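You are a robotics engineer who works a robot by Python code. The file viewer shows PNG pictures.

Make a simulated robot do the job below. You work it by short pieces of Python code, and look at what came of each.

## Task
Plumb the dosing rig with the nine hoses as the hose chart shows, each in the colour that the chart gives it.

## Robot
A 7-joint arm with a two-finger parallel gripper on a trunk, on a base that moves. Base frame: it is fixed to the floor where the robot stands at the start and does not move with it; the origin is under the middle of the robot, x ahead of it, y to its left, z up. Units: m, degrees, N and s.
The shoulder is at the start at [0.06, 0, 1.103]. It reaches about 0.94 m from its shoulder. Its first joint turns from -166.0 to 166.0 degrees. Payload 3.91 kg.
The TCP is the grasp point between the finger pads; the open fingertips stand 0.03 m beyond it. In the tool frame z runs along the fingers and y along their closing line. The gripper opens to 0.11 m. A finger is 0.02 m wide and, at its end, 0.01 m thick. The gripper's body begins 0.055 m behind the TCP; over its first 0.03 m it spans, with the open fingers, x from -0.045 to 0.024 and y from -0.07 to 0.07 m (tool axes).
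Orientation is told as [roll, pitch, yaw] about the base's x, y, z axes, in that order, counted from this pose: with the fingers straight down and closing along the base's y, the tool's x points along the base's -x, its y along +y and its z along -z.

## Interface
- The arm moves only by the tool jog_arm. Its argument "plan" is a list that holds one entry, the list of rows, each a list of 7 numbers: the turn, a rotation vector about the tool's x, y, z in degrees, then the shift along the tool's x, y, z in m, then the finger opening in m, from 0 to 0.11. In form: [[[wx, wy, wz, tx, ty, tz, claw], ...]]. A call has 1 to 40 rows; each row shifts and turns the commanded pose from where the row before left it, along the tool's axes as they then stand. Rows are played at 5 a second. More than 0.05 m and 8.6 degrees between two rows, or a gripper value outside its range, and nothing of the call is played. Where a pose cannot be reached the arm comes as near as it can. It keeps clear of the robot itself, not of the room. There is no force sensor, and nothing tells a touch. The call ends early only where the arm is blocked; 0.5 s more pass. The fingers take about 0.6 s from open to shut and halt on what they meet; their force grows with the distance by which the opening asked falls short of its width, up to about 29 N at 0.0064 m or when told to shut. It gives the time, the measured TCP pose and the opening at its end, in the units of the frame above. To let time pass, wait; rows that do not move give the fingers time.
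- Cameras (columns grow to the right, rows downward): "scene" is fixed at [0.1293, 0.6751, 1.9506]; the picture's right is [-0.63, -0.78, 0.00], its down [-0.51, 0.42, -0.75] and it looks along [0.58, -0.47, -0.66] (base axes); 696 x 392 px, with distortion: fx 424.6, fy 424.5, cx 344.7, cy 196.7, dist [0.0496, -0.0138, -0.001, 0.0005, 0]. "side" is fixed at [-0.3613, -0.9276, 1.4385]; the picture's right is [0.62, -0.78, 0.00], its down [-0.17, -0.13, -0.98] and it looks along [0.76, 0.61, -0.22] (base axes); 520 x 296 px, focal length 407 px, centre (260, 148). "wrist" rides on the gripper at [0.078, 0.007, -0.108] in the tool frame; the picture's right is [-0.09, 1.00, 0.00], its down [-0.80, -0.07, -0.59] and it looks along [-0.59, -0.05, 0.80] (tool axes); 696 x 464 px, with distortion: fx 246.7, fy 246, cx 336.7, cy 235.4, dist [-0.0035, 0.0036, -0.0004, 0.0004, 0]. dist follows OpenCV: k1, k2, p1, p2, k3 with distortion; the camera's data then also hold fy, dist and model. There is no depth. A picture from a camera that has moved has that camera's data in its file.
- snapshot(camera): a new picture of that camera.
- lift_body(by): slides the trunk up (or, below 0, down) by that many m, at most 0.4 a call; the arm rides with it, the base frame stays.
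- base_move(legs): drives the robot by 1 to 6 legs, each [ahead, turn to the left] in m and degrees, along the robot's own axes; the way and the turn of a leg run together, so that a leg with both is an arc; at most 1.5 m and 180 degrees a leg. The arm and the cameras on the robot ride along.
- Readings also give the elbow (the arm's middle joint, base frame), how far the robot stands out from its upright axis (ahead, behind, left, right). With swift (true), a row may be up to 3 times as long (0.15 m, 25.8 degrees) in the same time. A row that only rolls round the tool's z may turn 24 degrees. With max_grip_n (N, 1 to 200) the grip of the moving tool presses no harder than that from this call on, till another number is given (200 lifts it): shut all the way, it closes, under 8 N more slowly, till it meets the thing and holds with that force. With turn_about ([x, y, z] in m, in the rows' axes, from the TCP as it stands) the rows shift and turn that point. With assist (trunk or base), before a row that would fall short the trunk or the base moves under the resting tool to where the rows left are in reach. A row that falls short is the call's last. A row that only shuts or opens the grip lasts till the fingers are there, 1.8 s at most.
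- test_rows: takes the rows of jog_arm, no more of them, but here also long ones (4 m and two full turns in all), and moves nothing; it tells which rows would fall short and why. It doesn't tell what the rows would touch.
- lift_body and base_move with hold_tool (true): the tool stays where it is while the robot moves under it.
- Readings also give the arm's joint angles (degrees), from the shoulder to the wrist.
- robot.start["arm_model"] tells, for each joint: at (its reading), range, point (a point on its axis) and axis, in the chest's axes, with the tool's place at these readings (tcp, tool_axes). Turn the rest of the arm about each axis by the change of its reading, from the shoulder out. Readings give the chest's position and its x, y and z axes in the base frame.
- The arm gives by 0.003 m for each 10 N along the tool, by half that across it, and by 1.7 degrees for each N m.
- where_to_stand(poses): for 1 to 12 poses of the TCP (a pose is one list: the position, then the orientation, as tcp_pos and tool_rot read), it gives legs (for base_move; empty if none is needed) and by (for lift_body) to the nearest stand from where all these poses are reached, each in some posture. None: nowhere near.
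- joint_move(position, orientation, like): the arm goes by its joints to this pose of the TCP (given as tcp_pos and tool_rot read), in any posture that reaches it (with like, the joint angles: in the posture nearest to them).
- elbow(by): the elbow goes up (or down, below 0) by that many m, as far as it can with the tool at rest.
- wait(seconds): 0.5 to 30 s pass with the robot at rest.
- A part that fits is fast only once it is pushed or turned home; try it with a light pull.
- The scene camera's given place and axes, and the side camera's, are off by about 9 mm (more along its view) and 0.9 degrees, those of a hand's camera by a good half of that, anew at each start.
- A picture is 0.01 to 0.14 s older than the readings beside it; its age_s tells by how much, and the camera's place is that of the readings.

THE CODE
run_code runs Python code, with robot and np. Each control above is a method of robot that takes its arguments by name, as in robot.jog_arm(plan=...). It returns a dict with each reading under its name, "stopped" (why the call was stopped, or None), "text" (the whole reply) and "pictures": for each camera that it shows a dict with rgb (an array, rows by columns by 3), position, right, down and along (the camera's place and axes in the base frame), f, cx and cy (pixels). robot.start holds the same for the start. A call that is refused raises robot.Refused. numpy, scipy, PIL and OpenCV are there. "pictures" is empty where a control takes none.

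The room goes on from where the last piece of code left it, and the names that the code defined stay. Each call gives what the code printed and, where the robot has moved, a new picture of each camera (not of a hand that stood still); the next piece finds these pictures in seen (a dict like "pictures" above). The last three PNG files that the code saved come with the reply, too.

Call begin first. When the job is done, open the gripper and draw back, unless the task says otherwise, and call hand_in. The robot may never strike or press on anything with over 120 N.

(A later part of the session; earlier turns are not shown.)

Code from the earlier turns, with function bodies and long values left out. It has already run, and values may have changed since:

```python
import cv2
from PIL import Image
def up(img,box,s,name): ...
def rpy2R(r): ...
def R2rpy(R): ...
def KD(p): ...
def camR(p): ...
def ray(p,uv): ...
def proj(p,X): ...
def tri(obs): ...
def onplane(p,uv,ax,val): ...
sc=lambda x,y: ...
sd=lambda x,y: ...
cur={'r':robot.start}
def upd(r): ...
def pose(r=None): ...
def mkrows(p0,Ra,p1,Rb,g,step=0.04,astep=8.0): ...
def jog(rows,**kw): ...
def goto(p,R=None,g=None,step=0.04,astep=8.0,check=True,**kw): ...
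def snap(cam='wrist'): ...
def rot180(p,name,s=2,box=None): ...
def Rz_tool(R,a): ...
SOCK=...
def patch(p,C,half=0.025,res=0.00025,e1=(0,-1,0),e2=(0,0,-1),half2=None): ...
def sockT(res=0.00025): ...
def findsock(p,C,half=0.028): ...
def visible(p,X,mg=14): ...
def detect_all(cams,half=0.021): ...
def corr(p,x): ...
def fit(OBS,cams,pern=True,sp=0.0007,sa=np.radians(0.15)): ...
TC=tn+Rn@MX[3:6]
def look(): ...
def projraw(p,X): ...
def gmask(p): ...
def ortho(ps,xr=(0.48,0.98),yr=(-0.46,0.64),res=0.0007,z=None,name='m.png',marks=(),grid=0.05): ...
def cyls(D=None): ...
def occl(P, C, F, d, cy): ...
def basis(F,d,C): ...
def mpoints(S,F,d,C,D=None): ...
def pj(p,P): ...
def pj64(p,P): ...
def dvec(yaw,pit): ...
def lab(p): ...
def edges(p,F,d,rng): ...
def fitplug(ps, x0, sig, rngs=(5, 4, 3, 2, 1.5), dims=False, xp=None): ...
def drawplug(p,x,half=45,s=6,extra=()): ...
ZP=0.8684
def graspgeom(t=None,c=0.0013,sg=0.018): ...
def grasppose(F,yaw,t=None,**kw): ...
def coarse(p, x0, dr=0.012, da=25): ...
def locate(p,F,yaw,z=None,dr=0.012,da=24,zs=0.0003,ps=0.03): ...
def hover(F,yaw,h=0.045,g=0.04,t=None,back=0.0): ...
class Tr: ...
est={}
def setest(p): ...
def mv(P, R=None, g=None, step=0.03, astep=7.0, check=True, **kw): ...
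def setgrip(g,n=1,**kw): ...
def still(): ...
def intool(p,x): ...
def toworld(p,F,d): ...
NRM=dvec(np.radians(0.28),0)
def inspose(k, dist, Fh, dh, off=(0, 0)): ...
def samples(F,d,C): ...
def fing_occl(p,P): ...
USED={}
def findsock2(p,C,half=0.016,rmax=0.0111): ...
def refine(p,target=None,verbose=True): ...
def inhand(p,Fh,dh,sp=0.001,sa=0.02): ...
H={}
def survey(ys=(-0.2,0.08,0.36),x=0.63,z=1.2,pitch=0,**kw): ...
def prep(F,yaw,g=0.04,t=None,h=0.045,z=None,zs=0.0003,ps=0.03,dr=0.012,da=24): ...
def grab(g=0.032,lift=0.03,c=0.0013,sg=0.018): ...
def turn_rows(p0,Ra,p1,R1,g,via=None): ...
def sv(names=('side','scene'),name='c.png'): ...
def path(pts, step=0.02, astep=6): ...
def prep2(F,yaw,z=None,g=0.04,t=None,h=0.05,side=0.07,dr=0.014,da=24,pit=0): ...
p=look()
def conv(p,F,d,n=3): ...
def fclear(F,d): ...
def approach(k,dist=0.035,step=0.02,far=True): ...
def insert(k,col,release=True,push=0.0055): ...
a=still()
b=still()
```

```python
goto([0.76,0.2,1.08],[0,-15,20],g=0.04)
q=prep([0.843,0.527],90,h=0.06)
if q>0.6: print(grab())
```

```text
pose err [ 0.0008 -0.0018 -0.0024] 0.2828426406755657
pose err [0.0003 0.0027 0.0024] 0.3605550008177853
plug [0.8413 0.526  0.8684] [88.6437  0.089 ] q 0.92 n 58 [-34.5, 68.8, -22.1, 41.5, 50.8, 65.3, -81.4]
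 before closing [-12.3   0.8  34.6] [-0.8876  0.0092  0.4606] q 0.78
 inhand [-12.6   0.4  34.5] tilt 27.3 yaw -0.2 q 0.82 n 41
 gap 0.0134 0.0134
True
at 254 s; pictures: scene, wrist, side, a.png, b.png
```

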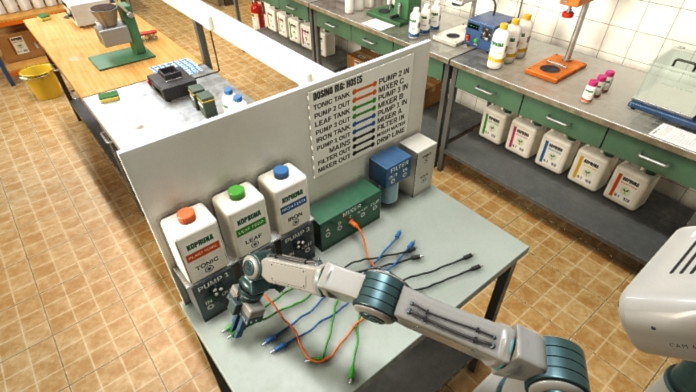

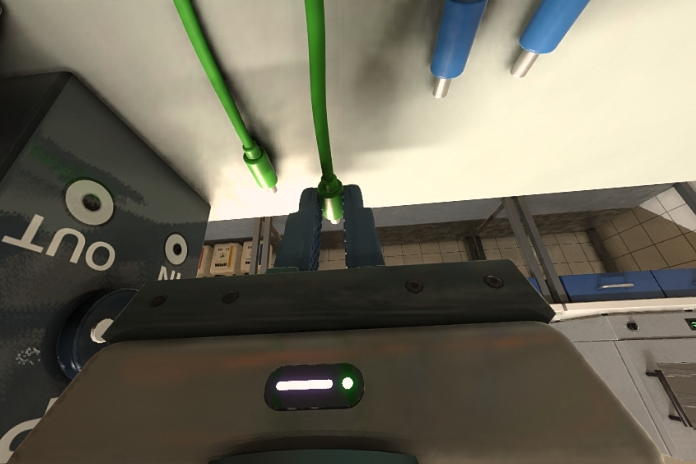

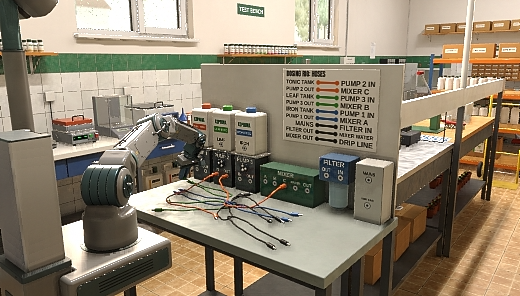

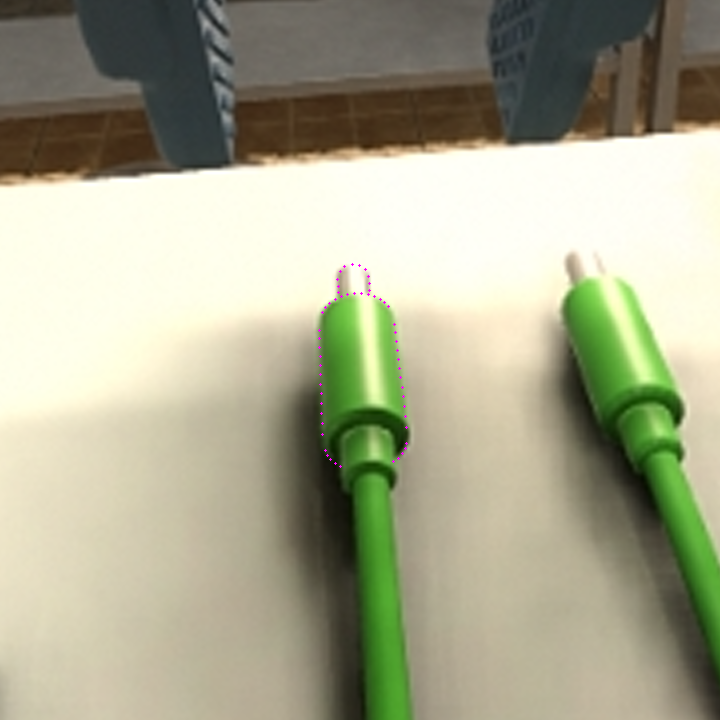

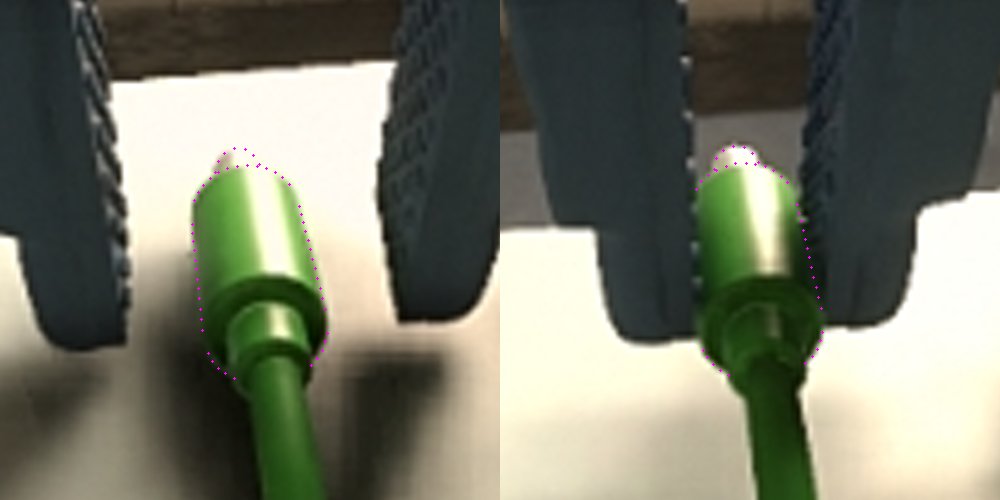

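```python
path([([0.81,0.56,1.02],[0,-35,85]),([0.76,0.58,1.17],[0,-45,75])],step=0.015);sv(name='a.png')
path([([0.70,0.54,1.42],[0,-55,45])],step=0.015);robot.wait(seconds=1);sv()
```

```text
at 265 s; pictures: scene, wrist, side, a.png, c.png
```

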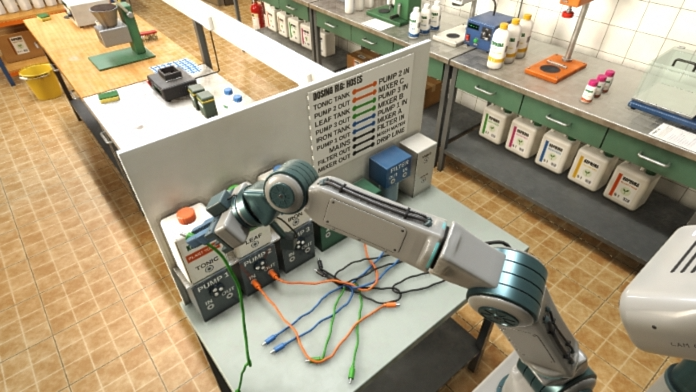

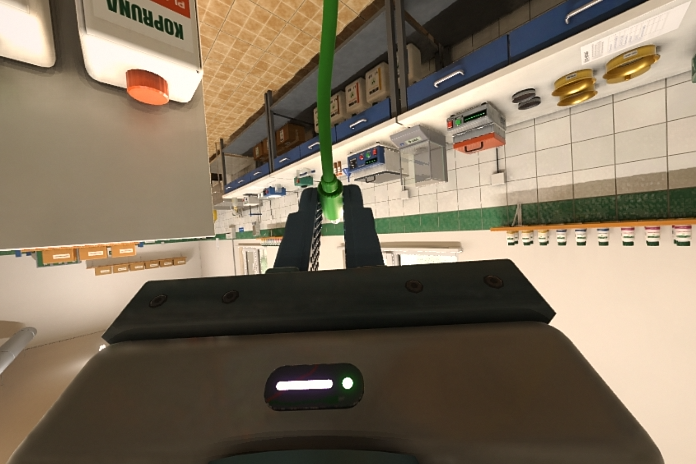

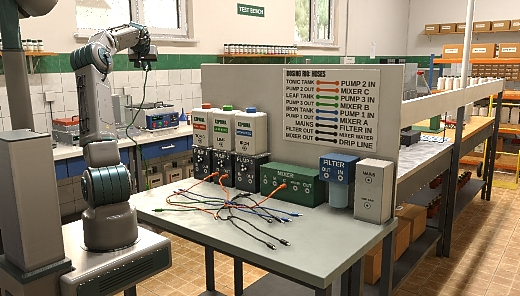

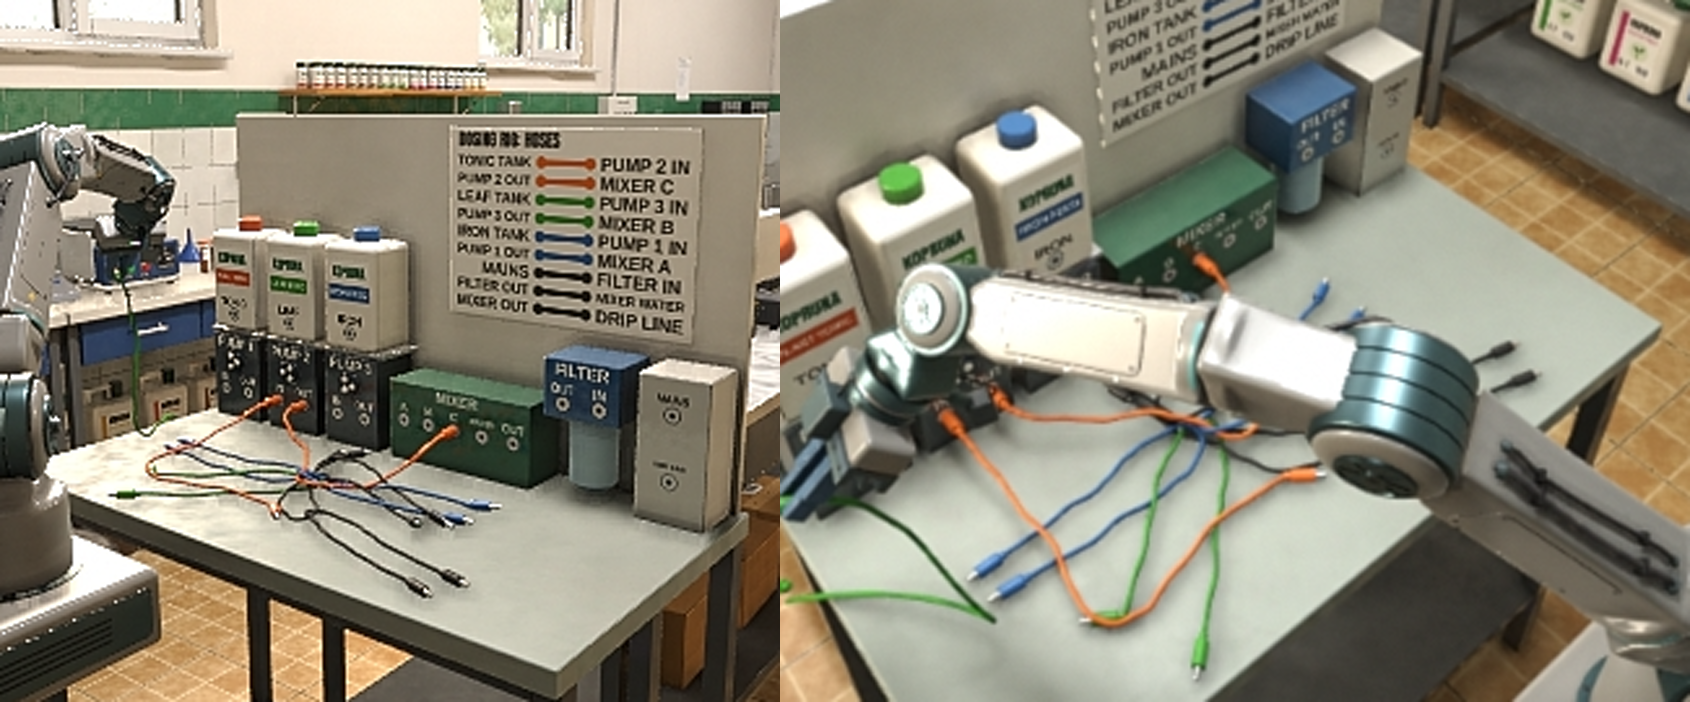

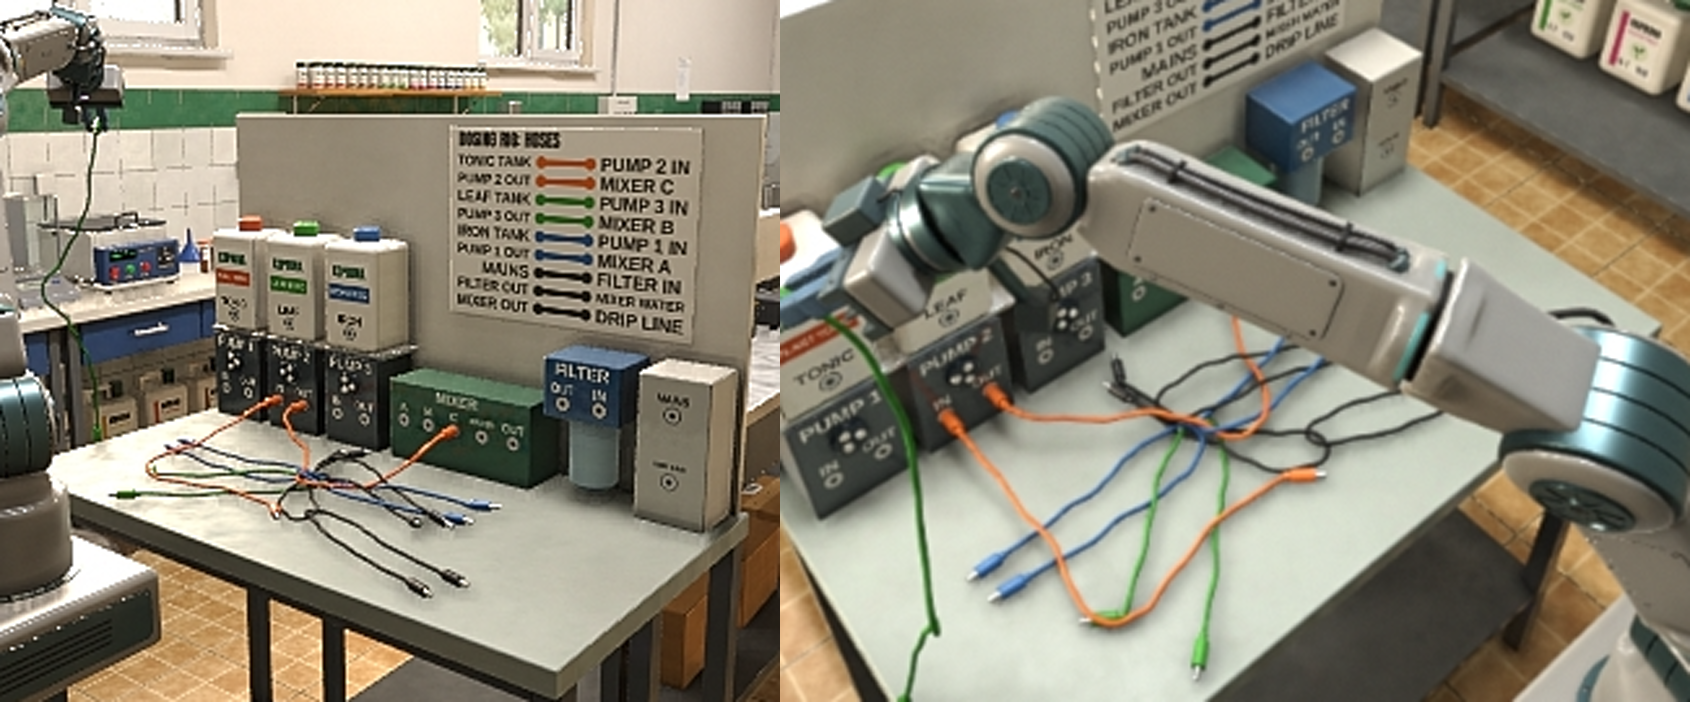

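```python
path([([0.64,0.49,1.42],[0,-55,20])],step=0.012);robot.wait(seconds=2)
path([([0.66,0.47,1.37],[0,-50,10]),([0.74,0.43,1.27],[0,-40,0]),([0.82,0.38,1.14],[0,-28,0])],step=0.015)
approach('leaf');sv(name='a.png')
```

```text
conv [-10.8   0.6  32. ] tilt 27.3 yaw -0.3 q 0.87 n 42 clear 1.6
 refine [-0.9  0.   0.4] [ 0.06 -0.28  0.05] [('tonic', 0.13), ('leaf', 0.15), ('iron', 0.19), ('p1in', 0.02), ('p1out', 0.08), ('p3in', 0.03), ('p3out', 0.14), ('A', 0.11), ('B', 0.02)]
 conv [-12.2   0.4  34.2] tilt 27.4 yaw -0.3 q 0.89 n 42 clear 3.9
at 279 s; pictures: scene, wrist, side, b.png, a.png
```

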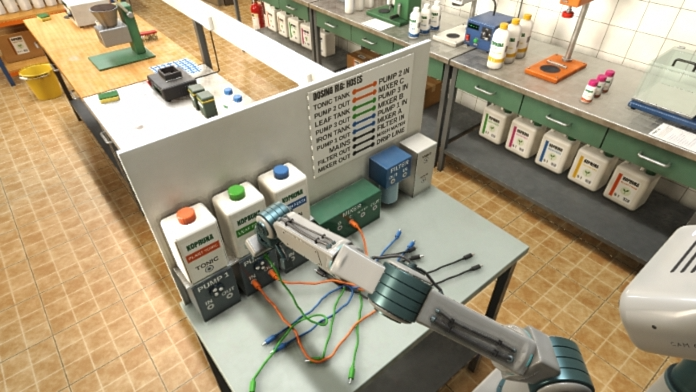

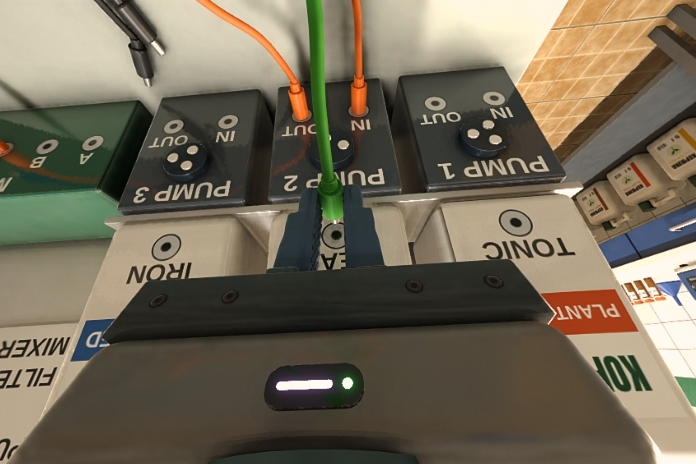

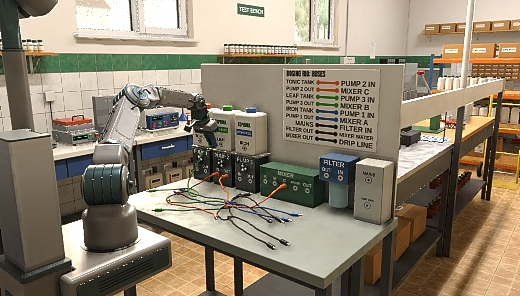

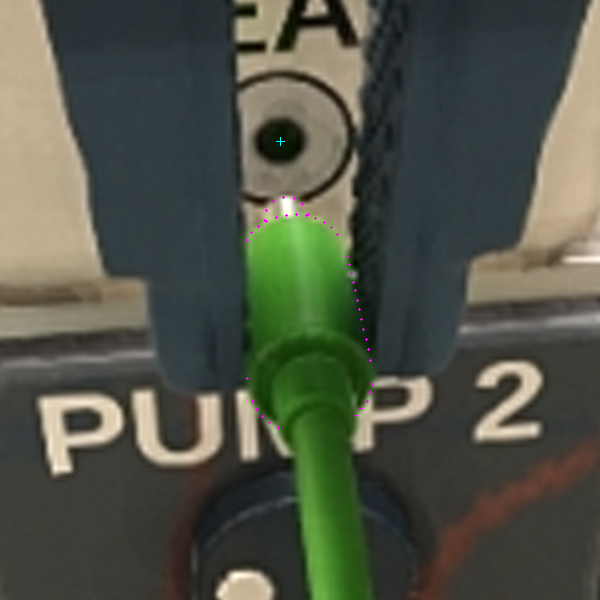

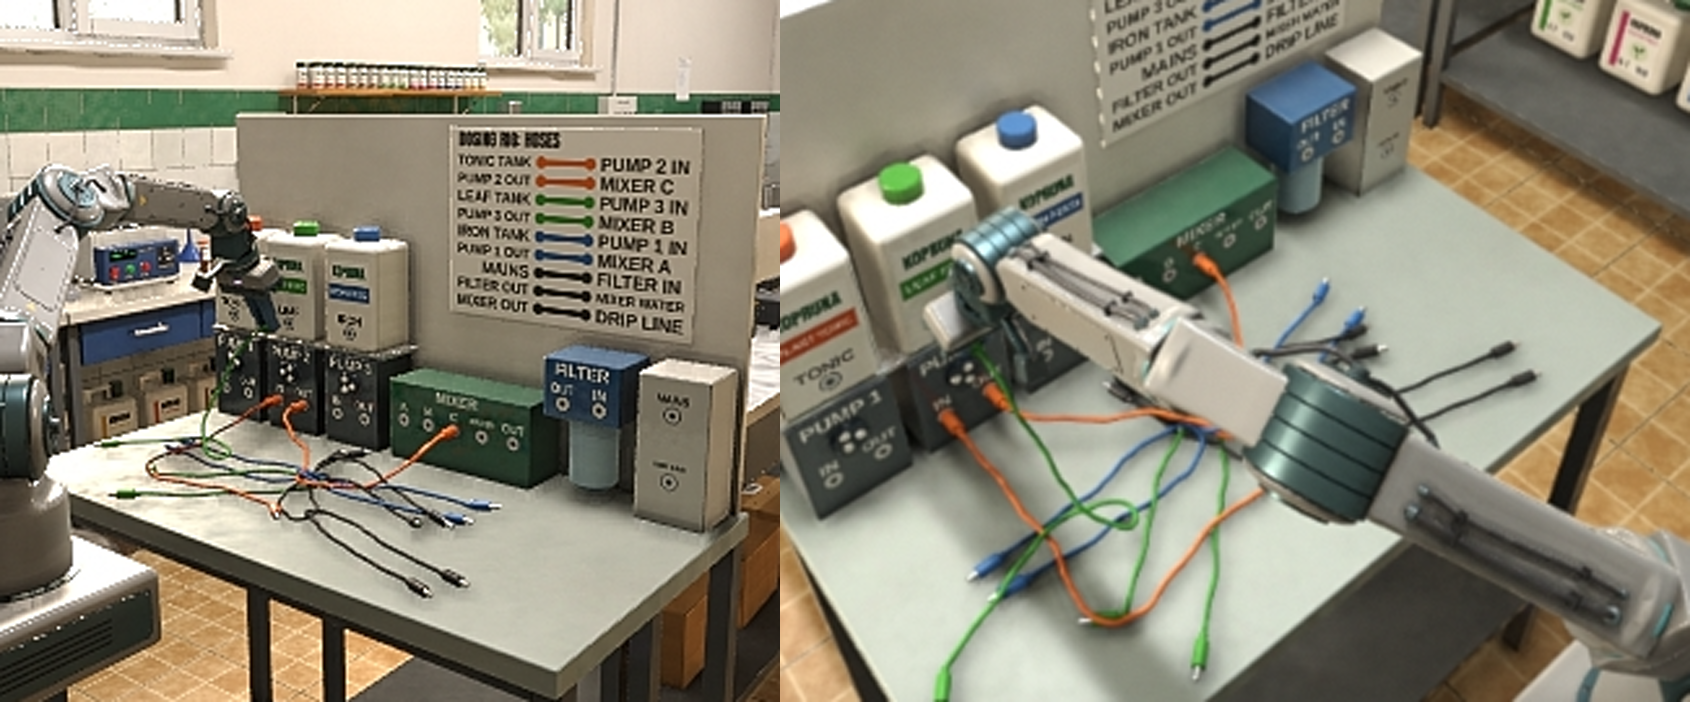

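```python
H['F1']=np.array([-0.0122,0.0004,0.0341])
if insert('leaf','green'): SV=survey()
```

```text
refine [-1.3 -0.5 -0.2] [-0.01 -0.16 -0.04] [('tonic', 0.17), ('iron', 0.07), ('p1in', 0.11), ('p1out', 0.16), ('p3in', 0.08), ('p3out', 0.18), ('A', 0.11), ('B', 0.01)]
 inhand [-12.2   0.5  34.1] tilt 27.2 yaw -0.3 q 0.89 n 42
  cmd 6.0 face [-7.1 -0.   0.4] [-0.  -0.3] q 0.66 [ 0.  -0.1 -0. ]
  cmd -5.5 face [ 0.5 -0.   0.3] [ 0.2 -0.3] q 0.80 [ 0.2 -0.1 -0. ]
  cmd 2.2 face [ 0.5 -0.1  0.1] [0.2 0.8] q 0.82 [ 0.2 -0.   0.1]
  released: face [-0.2 -0.1  0. ] [0.  0.2] q 0.79
insert leaf True
at 297 s; pictures: scene, wrist, side, c.png, m.png
```

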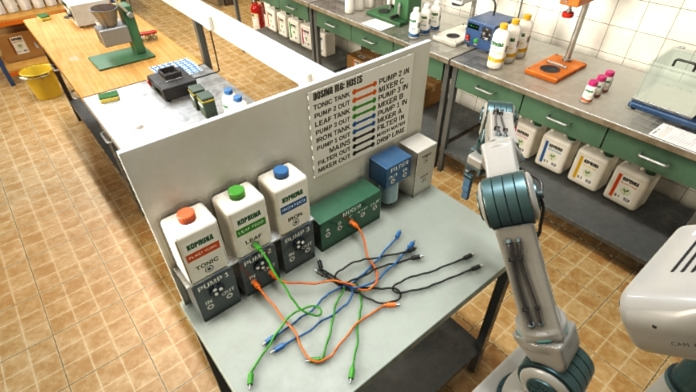

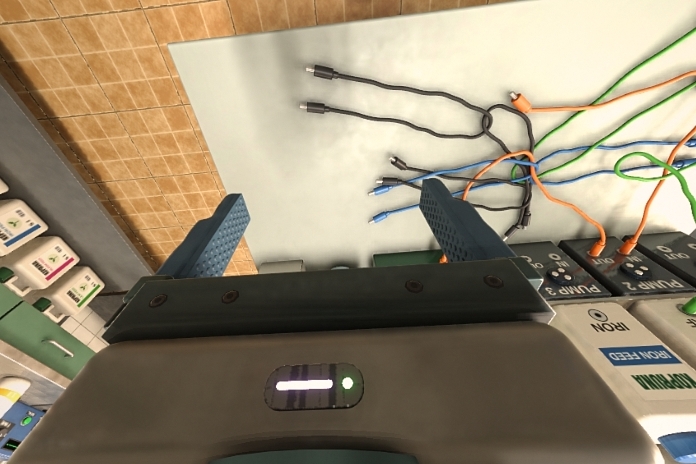

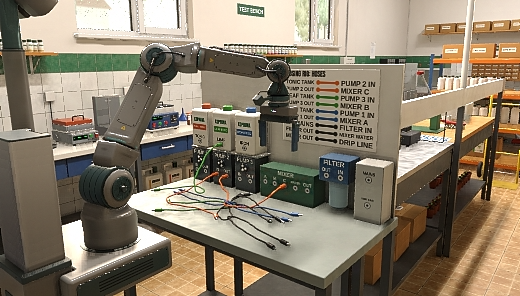

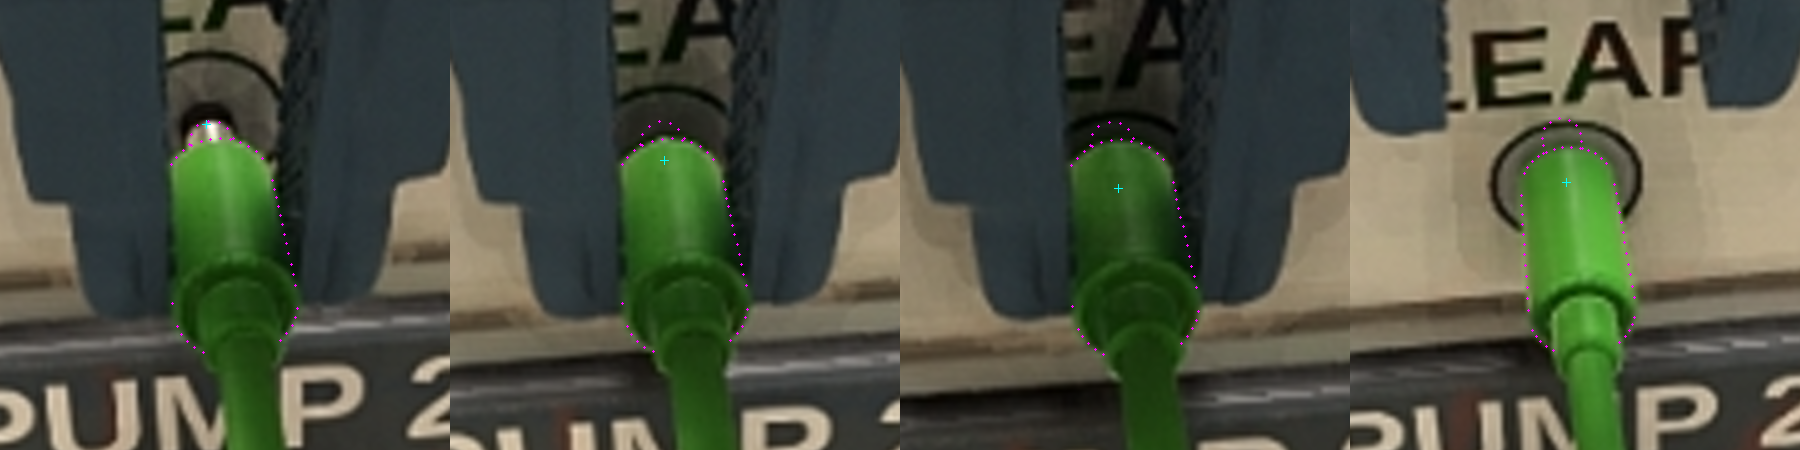

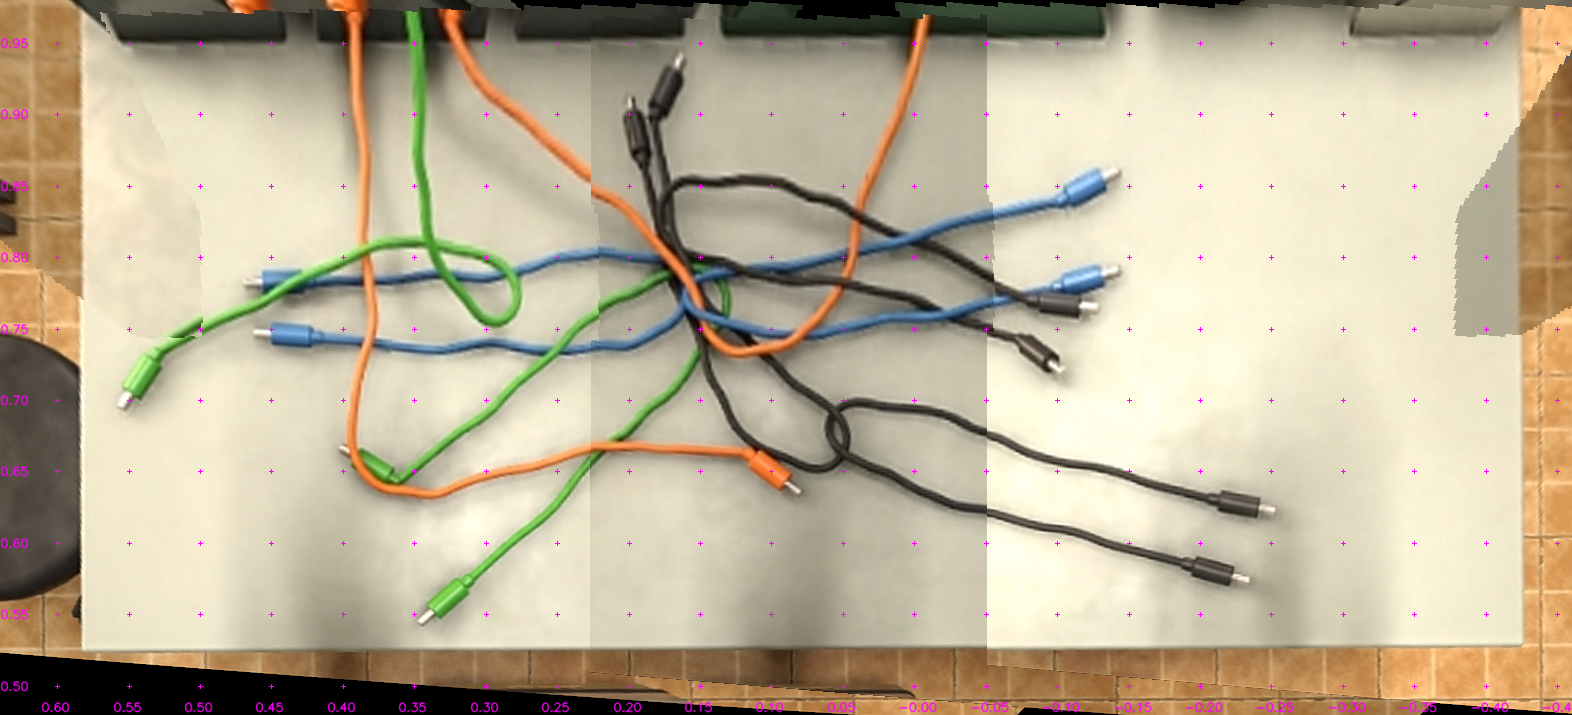

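```python
def approach(k,dist=0.035,step=0.02,far=True,trust=True):
    # trust: keep the depth along the camera ray near the table-based estimate
    def estim(q):
        F,d,x=conv(q,H['F'],H['d'])
        if trust:
            r=F-TC;r/=np.linalg.norm(r);e=(H['F0']-F)@r
            if abs(e)<0.004: F=F+0.65*e*r
            else: print('  depth differs by',e)
        return F,d,x
    if far:
        P,R=inspose(k,0.06,H['F'],H['d']);mv(P,R,step=step)
        p=still();q=refine(p,k,verbose=False);setest(q);H['F'],H['d'],x=estim(q)
    P,R=inspose(k,dist,H['F'],H['d']);mv(P,R,step=step)
    p=still();q=refine(p,k);setest(q);F,d,x=estim(q);H['F1']=(F+H['F'])/2;H['d1']=(d+H['d'])/np.linalg.norm(d+H['d'])
    print(' use',np.round(H['F1']*1000,1),'F0',np.round(H['F0']*1000,1))
    Image.fromarray(drawplug(q,x,60,5,[SOCK[k]])).save('b.png')
goto([0.68,0.40,1.1],[0,-15,70],g=0.04)
q=prep([0.704,0.550],152)
if q>0.6 and grab():
    path([([0.70,0.50,1.03],[0,-28,120]),([0.70,0.36,1.10],[0,-28,60]),([0.76,0.24,1.06],[0,-28,10]),([0.82,0.245,0.98],[0,-28,0])],step=0.015)
    approach('p3in');sv(name='c.png')
```

```text
plug [0.7021 0.5496 0.8684] [145.8517   0.3546] q 0.84 n 58 [-35.6, 77.4, -5.5, 23.4, 29.7, 93.0, -119.9]
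 before closing [-12.3   0.4  34.7] [-0.8846  0.0108  0.4661] q 0.91
 inhand [-12.5   0.2  35.3] tilt 27.9 yaw -0.3 q 0.74 n 42
 gap 0.0135 0.0135
 conv [-11.6   0.5  32.7] tilt 24.8 yaw -0.7 q 0.90 n 42 clear 2.6
 refine [-0.6 -0.9 -0.9] [-0.05  0.02 -0.07] [('p1out', 0.03), ('p3in', 0.04), ('A', 0.02), ('B', 0.04)]
 conv [-11.7   0.5  32.8] tilt 25.2 yaw -0.9 q 0.82 n 42 clear 2.7
 use [-12.3   0.4  33.9] F0 [-12.3   0.2  34.7]
at 321 s; pictures: scene, wrist, side, a.png, b.png, c.png
```

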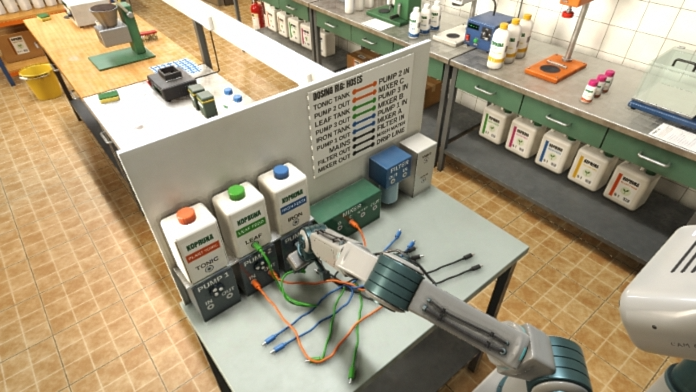

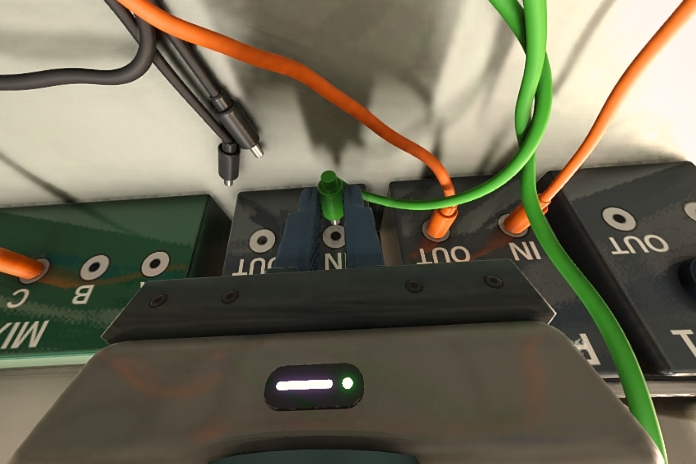

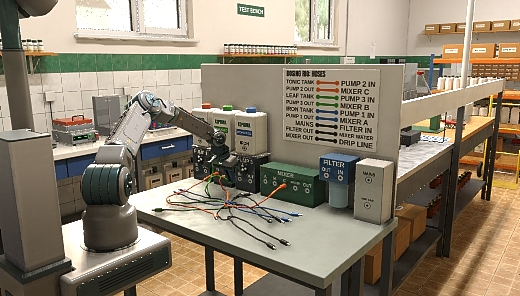

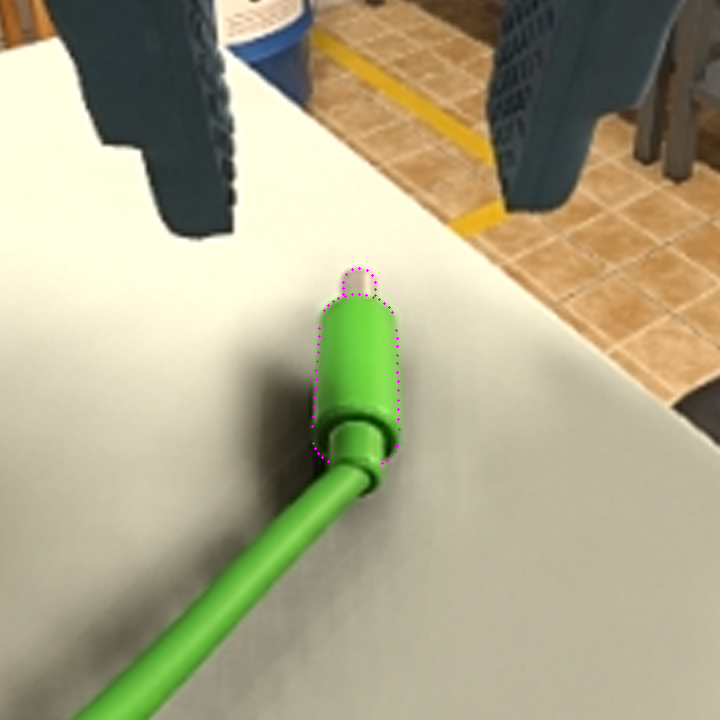

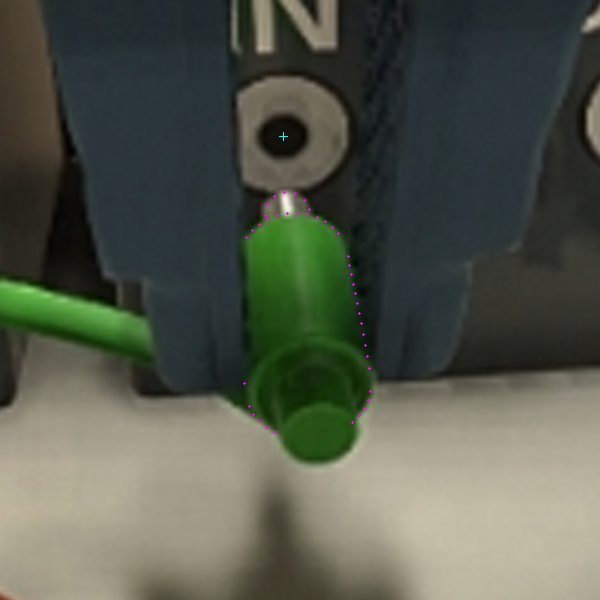

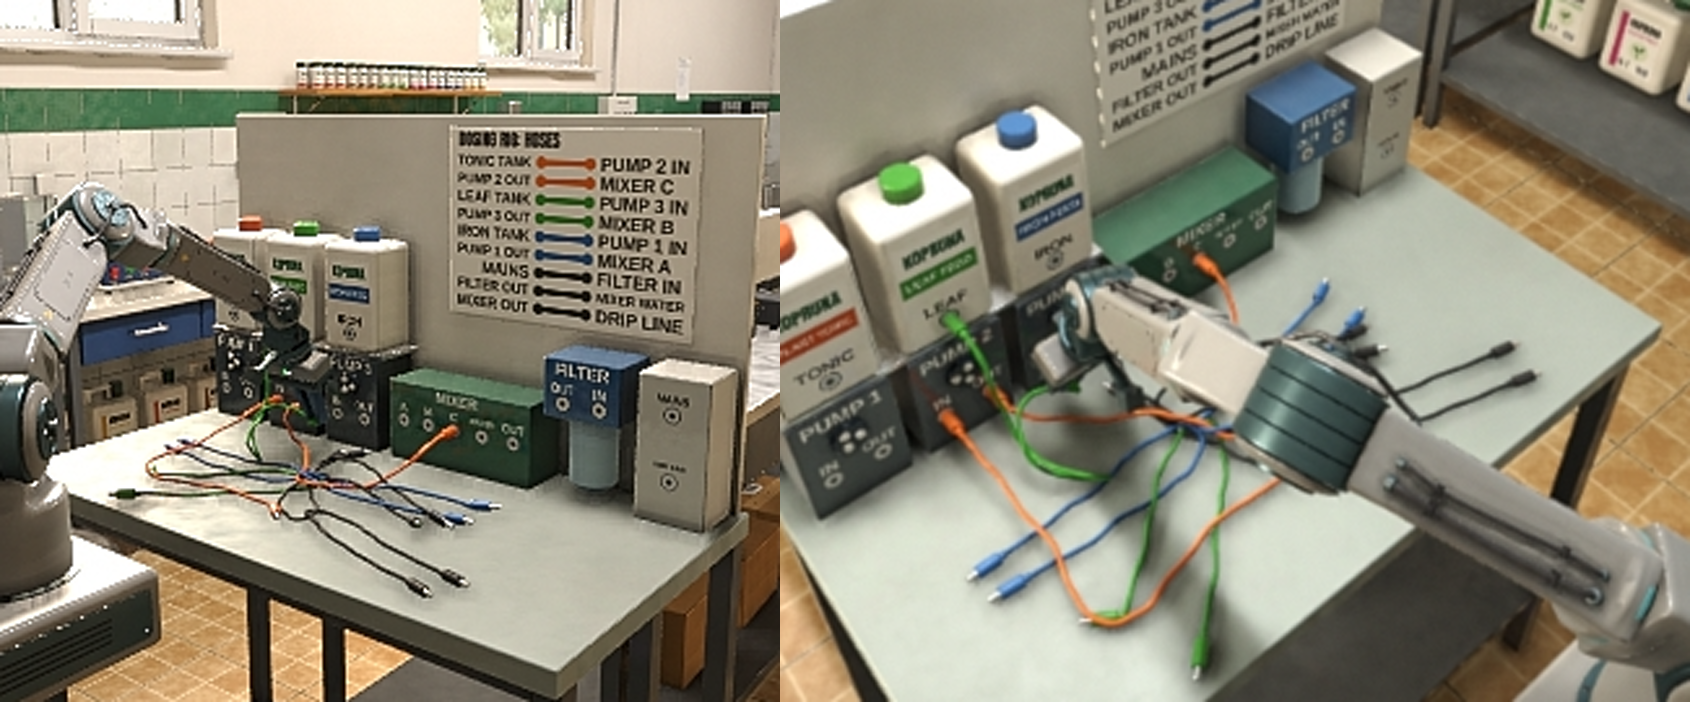

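```python
path([([0.80,0.23,1.0],[0,-28,0]),([0.70,0.12,1.04],[0,-28,-40])],step=0.015);robot.wait(seconds=1);sv(name='a.png')
```

```text
at 327 s; pictures: scene, wrist, side, a.png
```

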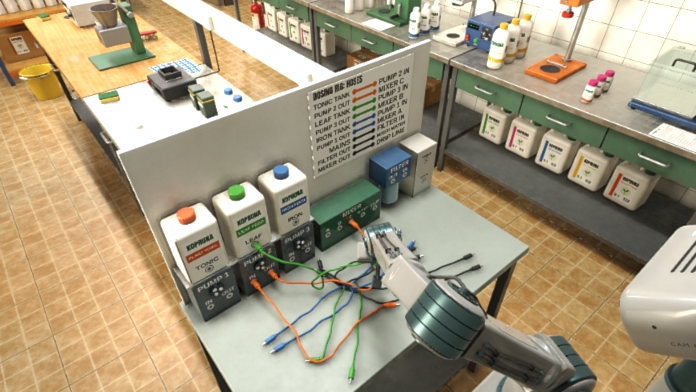

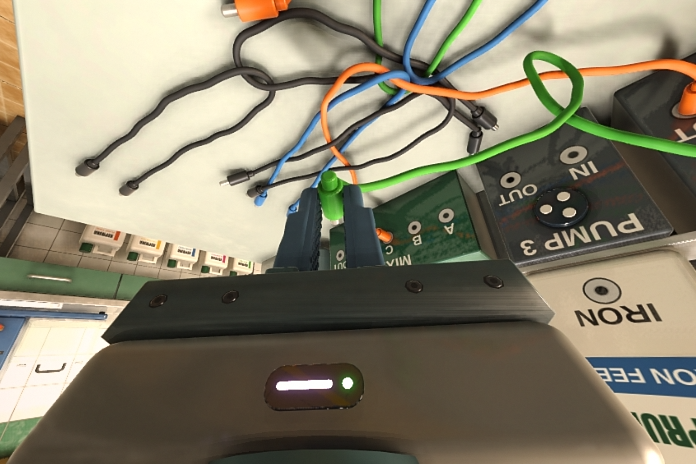

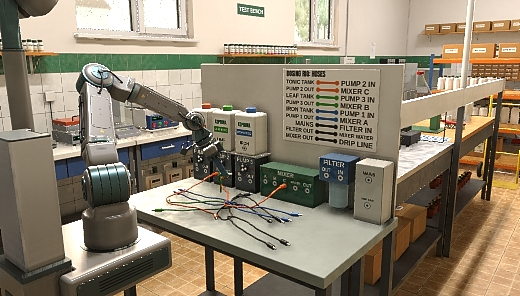

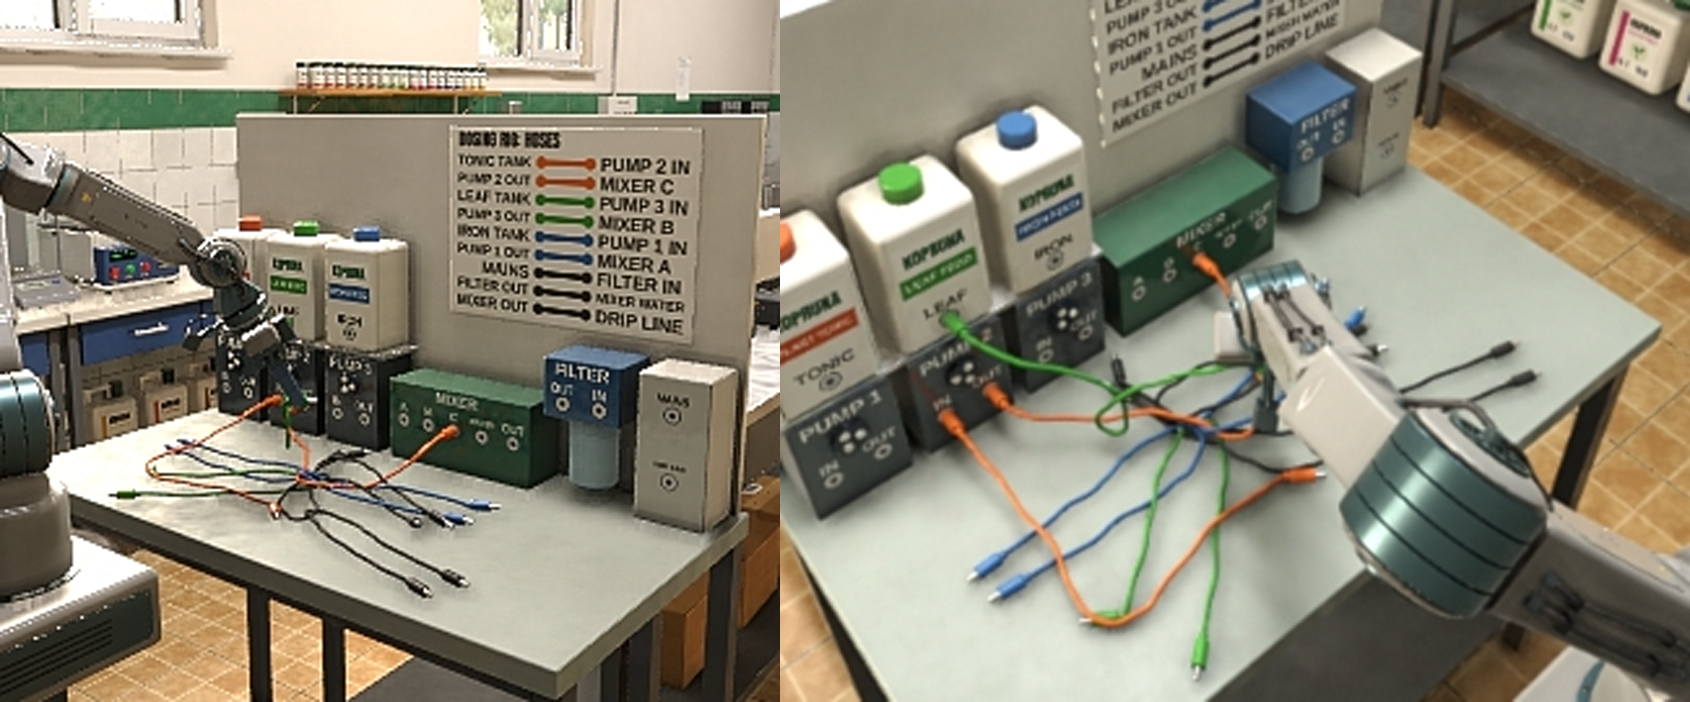

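```python
path([([0.66,0.10,1.06],[0,-28,-90]),([0.62,0.06,1.06],[0,-28,-130])],step=0.012);robot.wait(seconds=1);sv(name='a.png')
print(cur['r']['joint angles'])
```

```text
[-60.5, 68.2, -93.9, 107.2, 40.0, 84.2, 85.4]
at 331 s; pictures: scene, wrist, side, a.png
```

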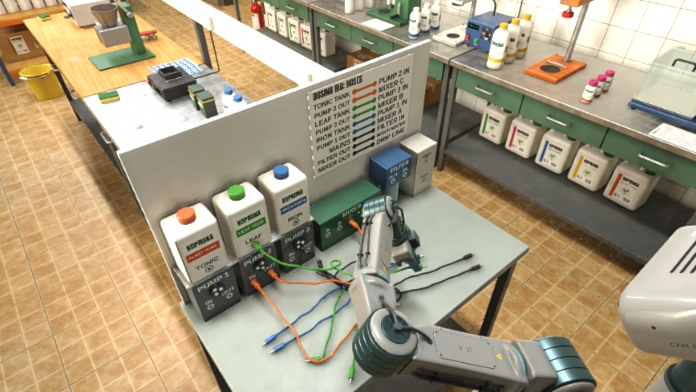

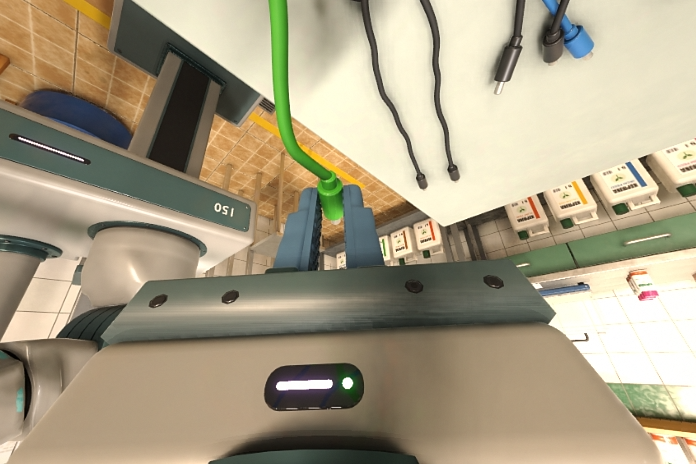

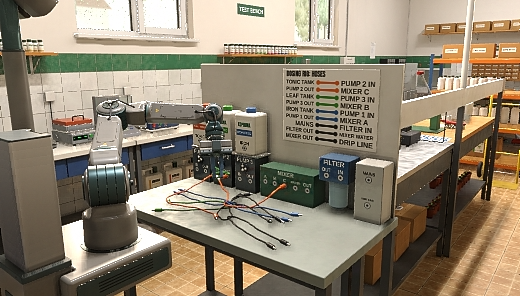

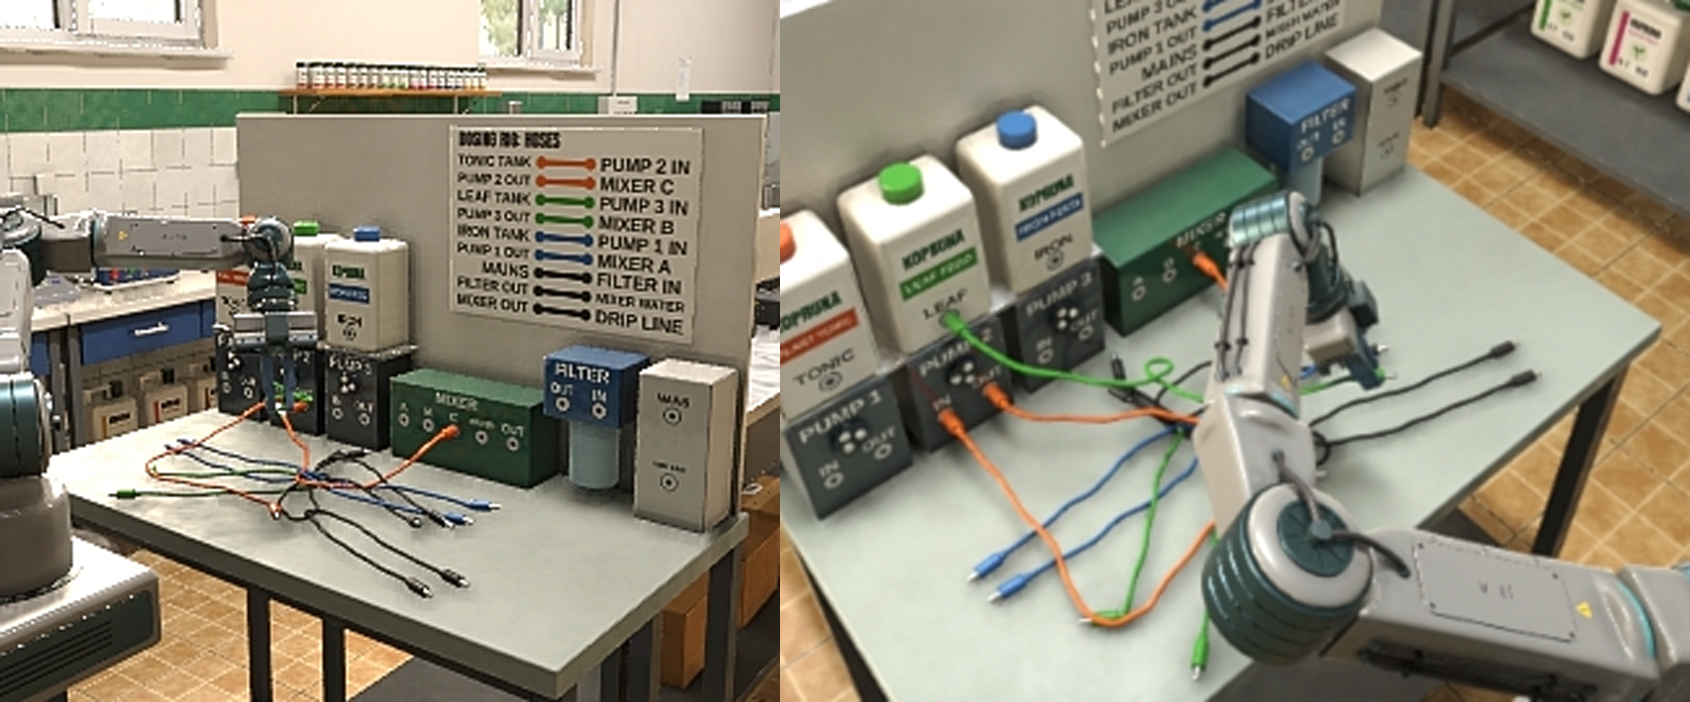

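```python
def putdown(Fxy,yaw,g=0.035):
    F,d=H['F'],H['d'];f=d/np.linalg.norm(d);y=np.array([0,1.,0]);y-=(y@f)*f;y/=np.linalg.norm(y);u=np.cross(f,y)
    D=dvec(np.radians(yaw),0);R=np.array([D,np.cross([0,0,1.],D),[0,0,1.]]).T@np.array([f,y,u])
    P=np.array([Fxy[0],Fxy[1],ZP+0.002])-R@F
    mv(P+[0,0,0.04],R,step=0.015);setest(still());mv(P,R,step=0.01);setgrip(g);mv(P+[0,0,0.06],step=0.02)
path([([0.68,0.14,1.06],[0,-28,-50])],step=0.015)
upd(robot.elbow(by=0.15));print(cur['r']['elbow'])
path([([0.70,0.25,1.10],[0,-28,10]),([0.70,0.38,1.10],[0,-28,70]),([0.69,0.48,1.03],[0,-28,115])],step=0.015);sv(name='a.png')
putdown([0.665,0.52],130)
goto([0.66,0.45,1.12],[0,-15,70]);goto([0.70,0.36,1.15],[0,-5,0],g=0.11);a=still();goto([0.72,0.2,1.12],[0,-15,30]);b=still()
Image.fromarray(np.vstack([cv2.resize(p['rgb'][:280][::-1,::-1],None,fx=2,fy=2,interpolation=cv2.INTER_CUBIC) for p in (a,b)])).save('b.png')
```

```text
[0.3332, 0.1865, 1.446]
at 356 s; pictures: scene, wrist, side, a.png, b.png
```

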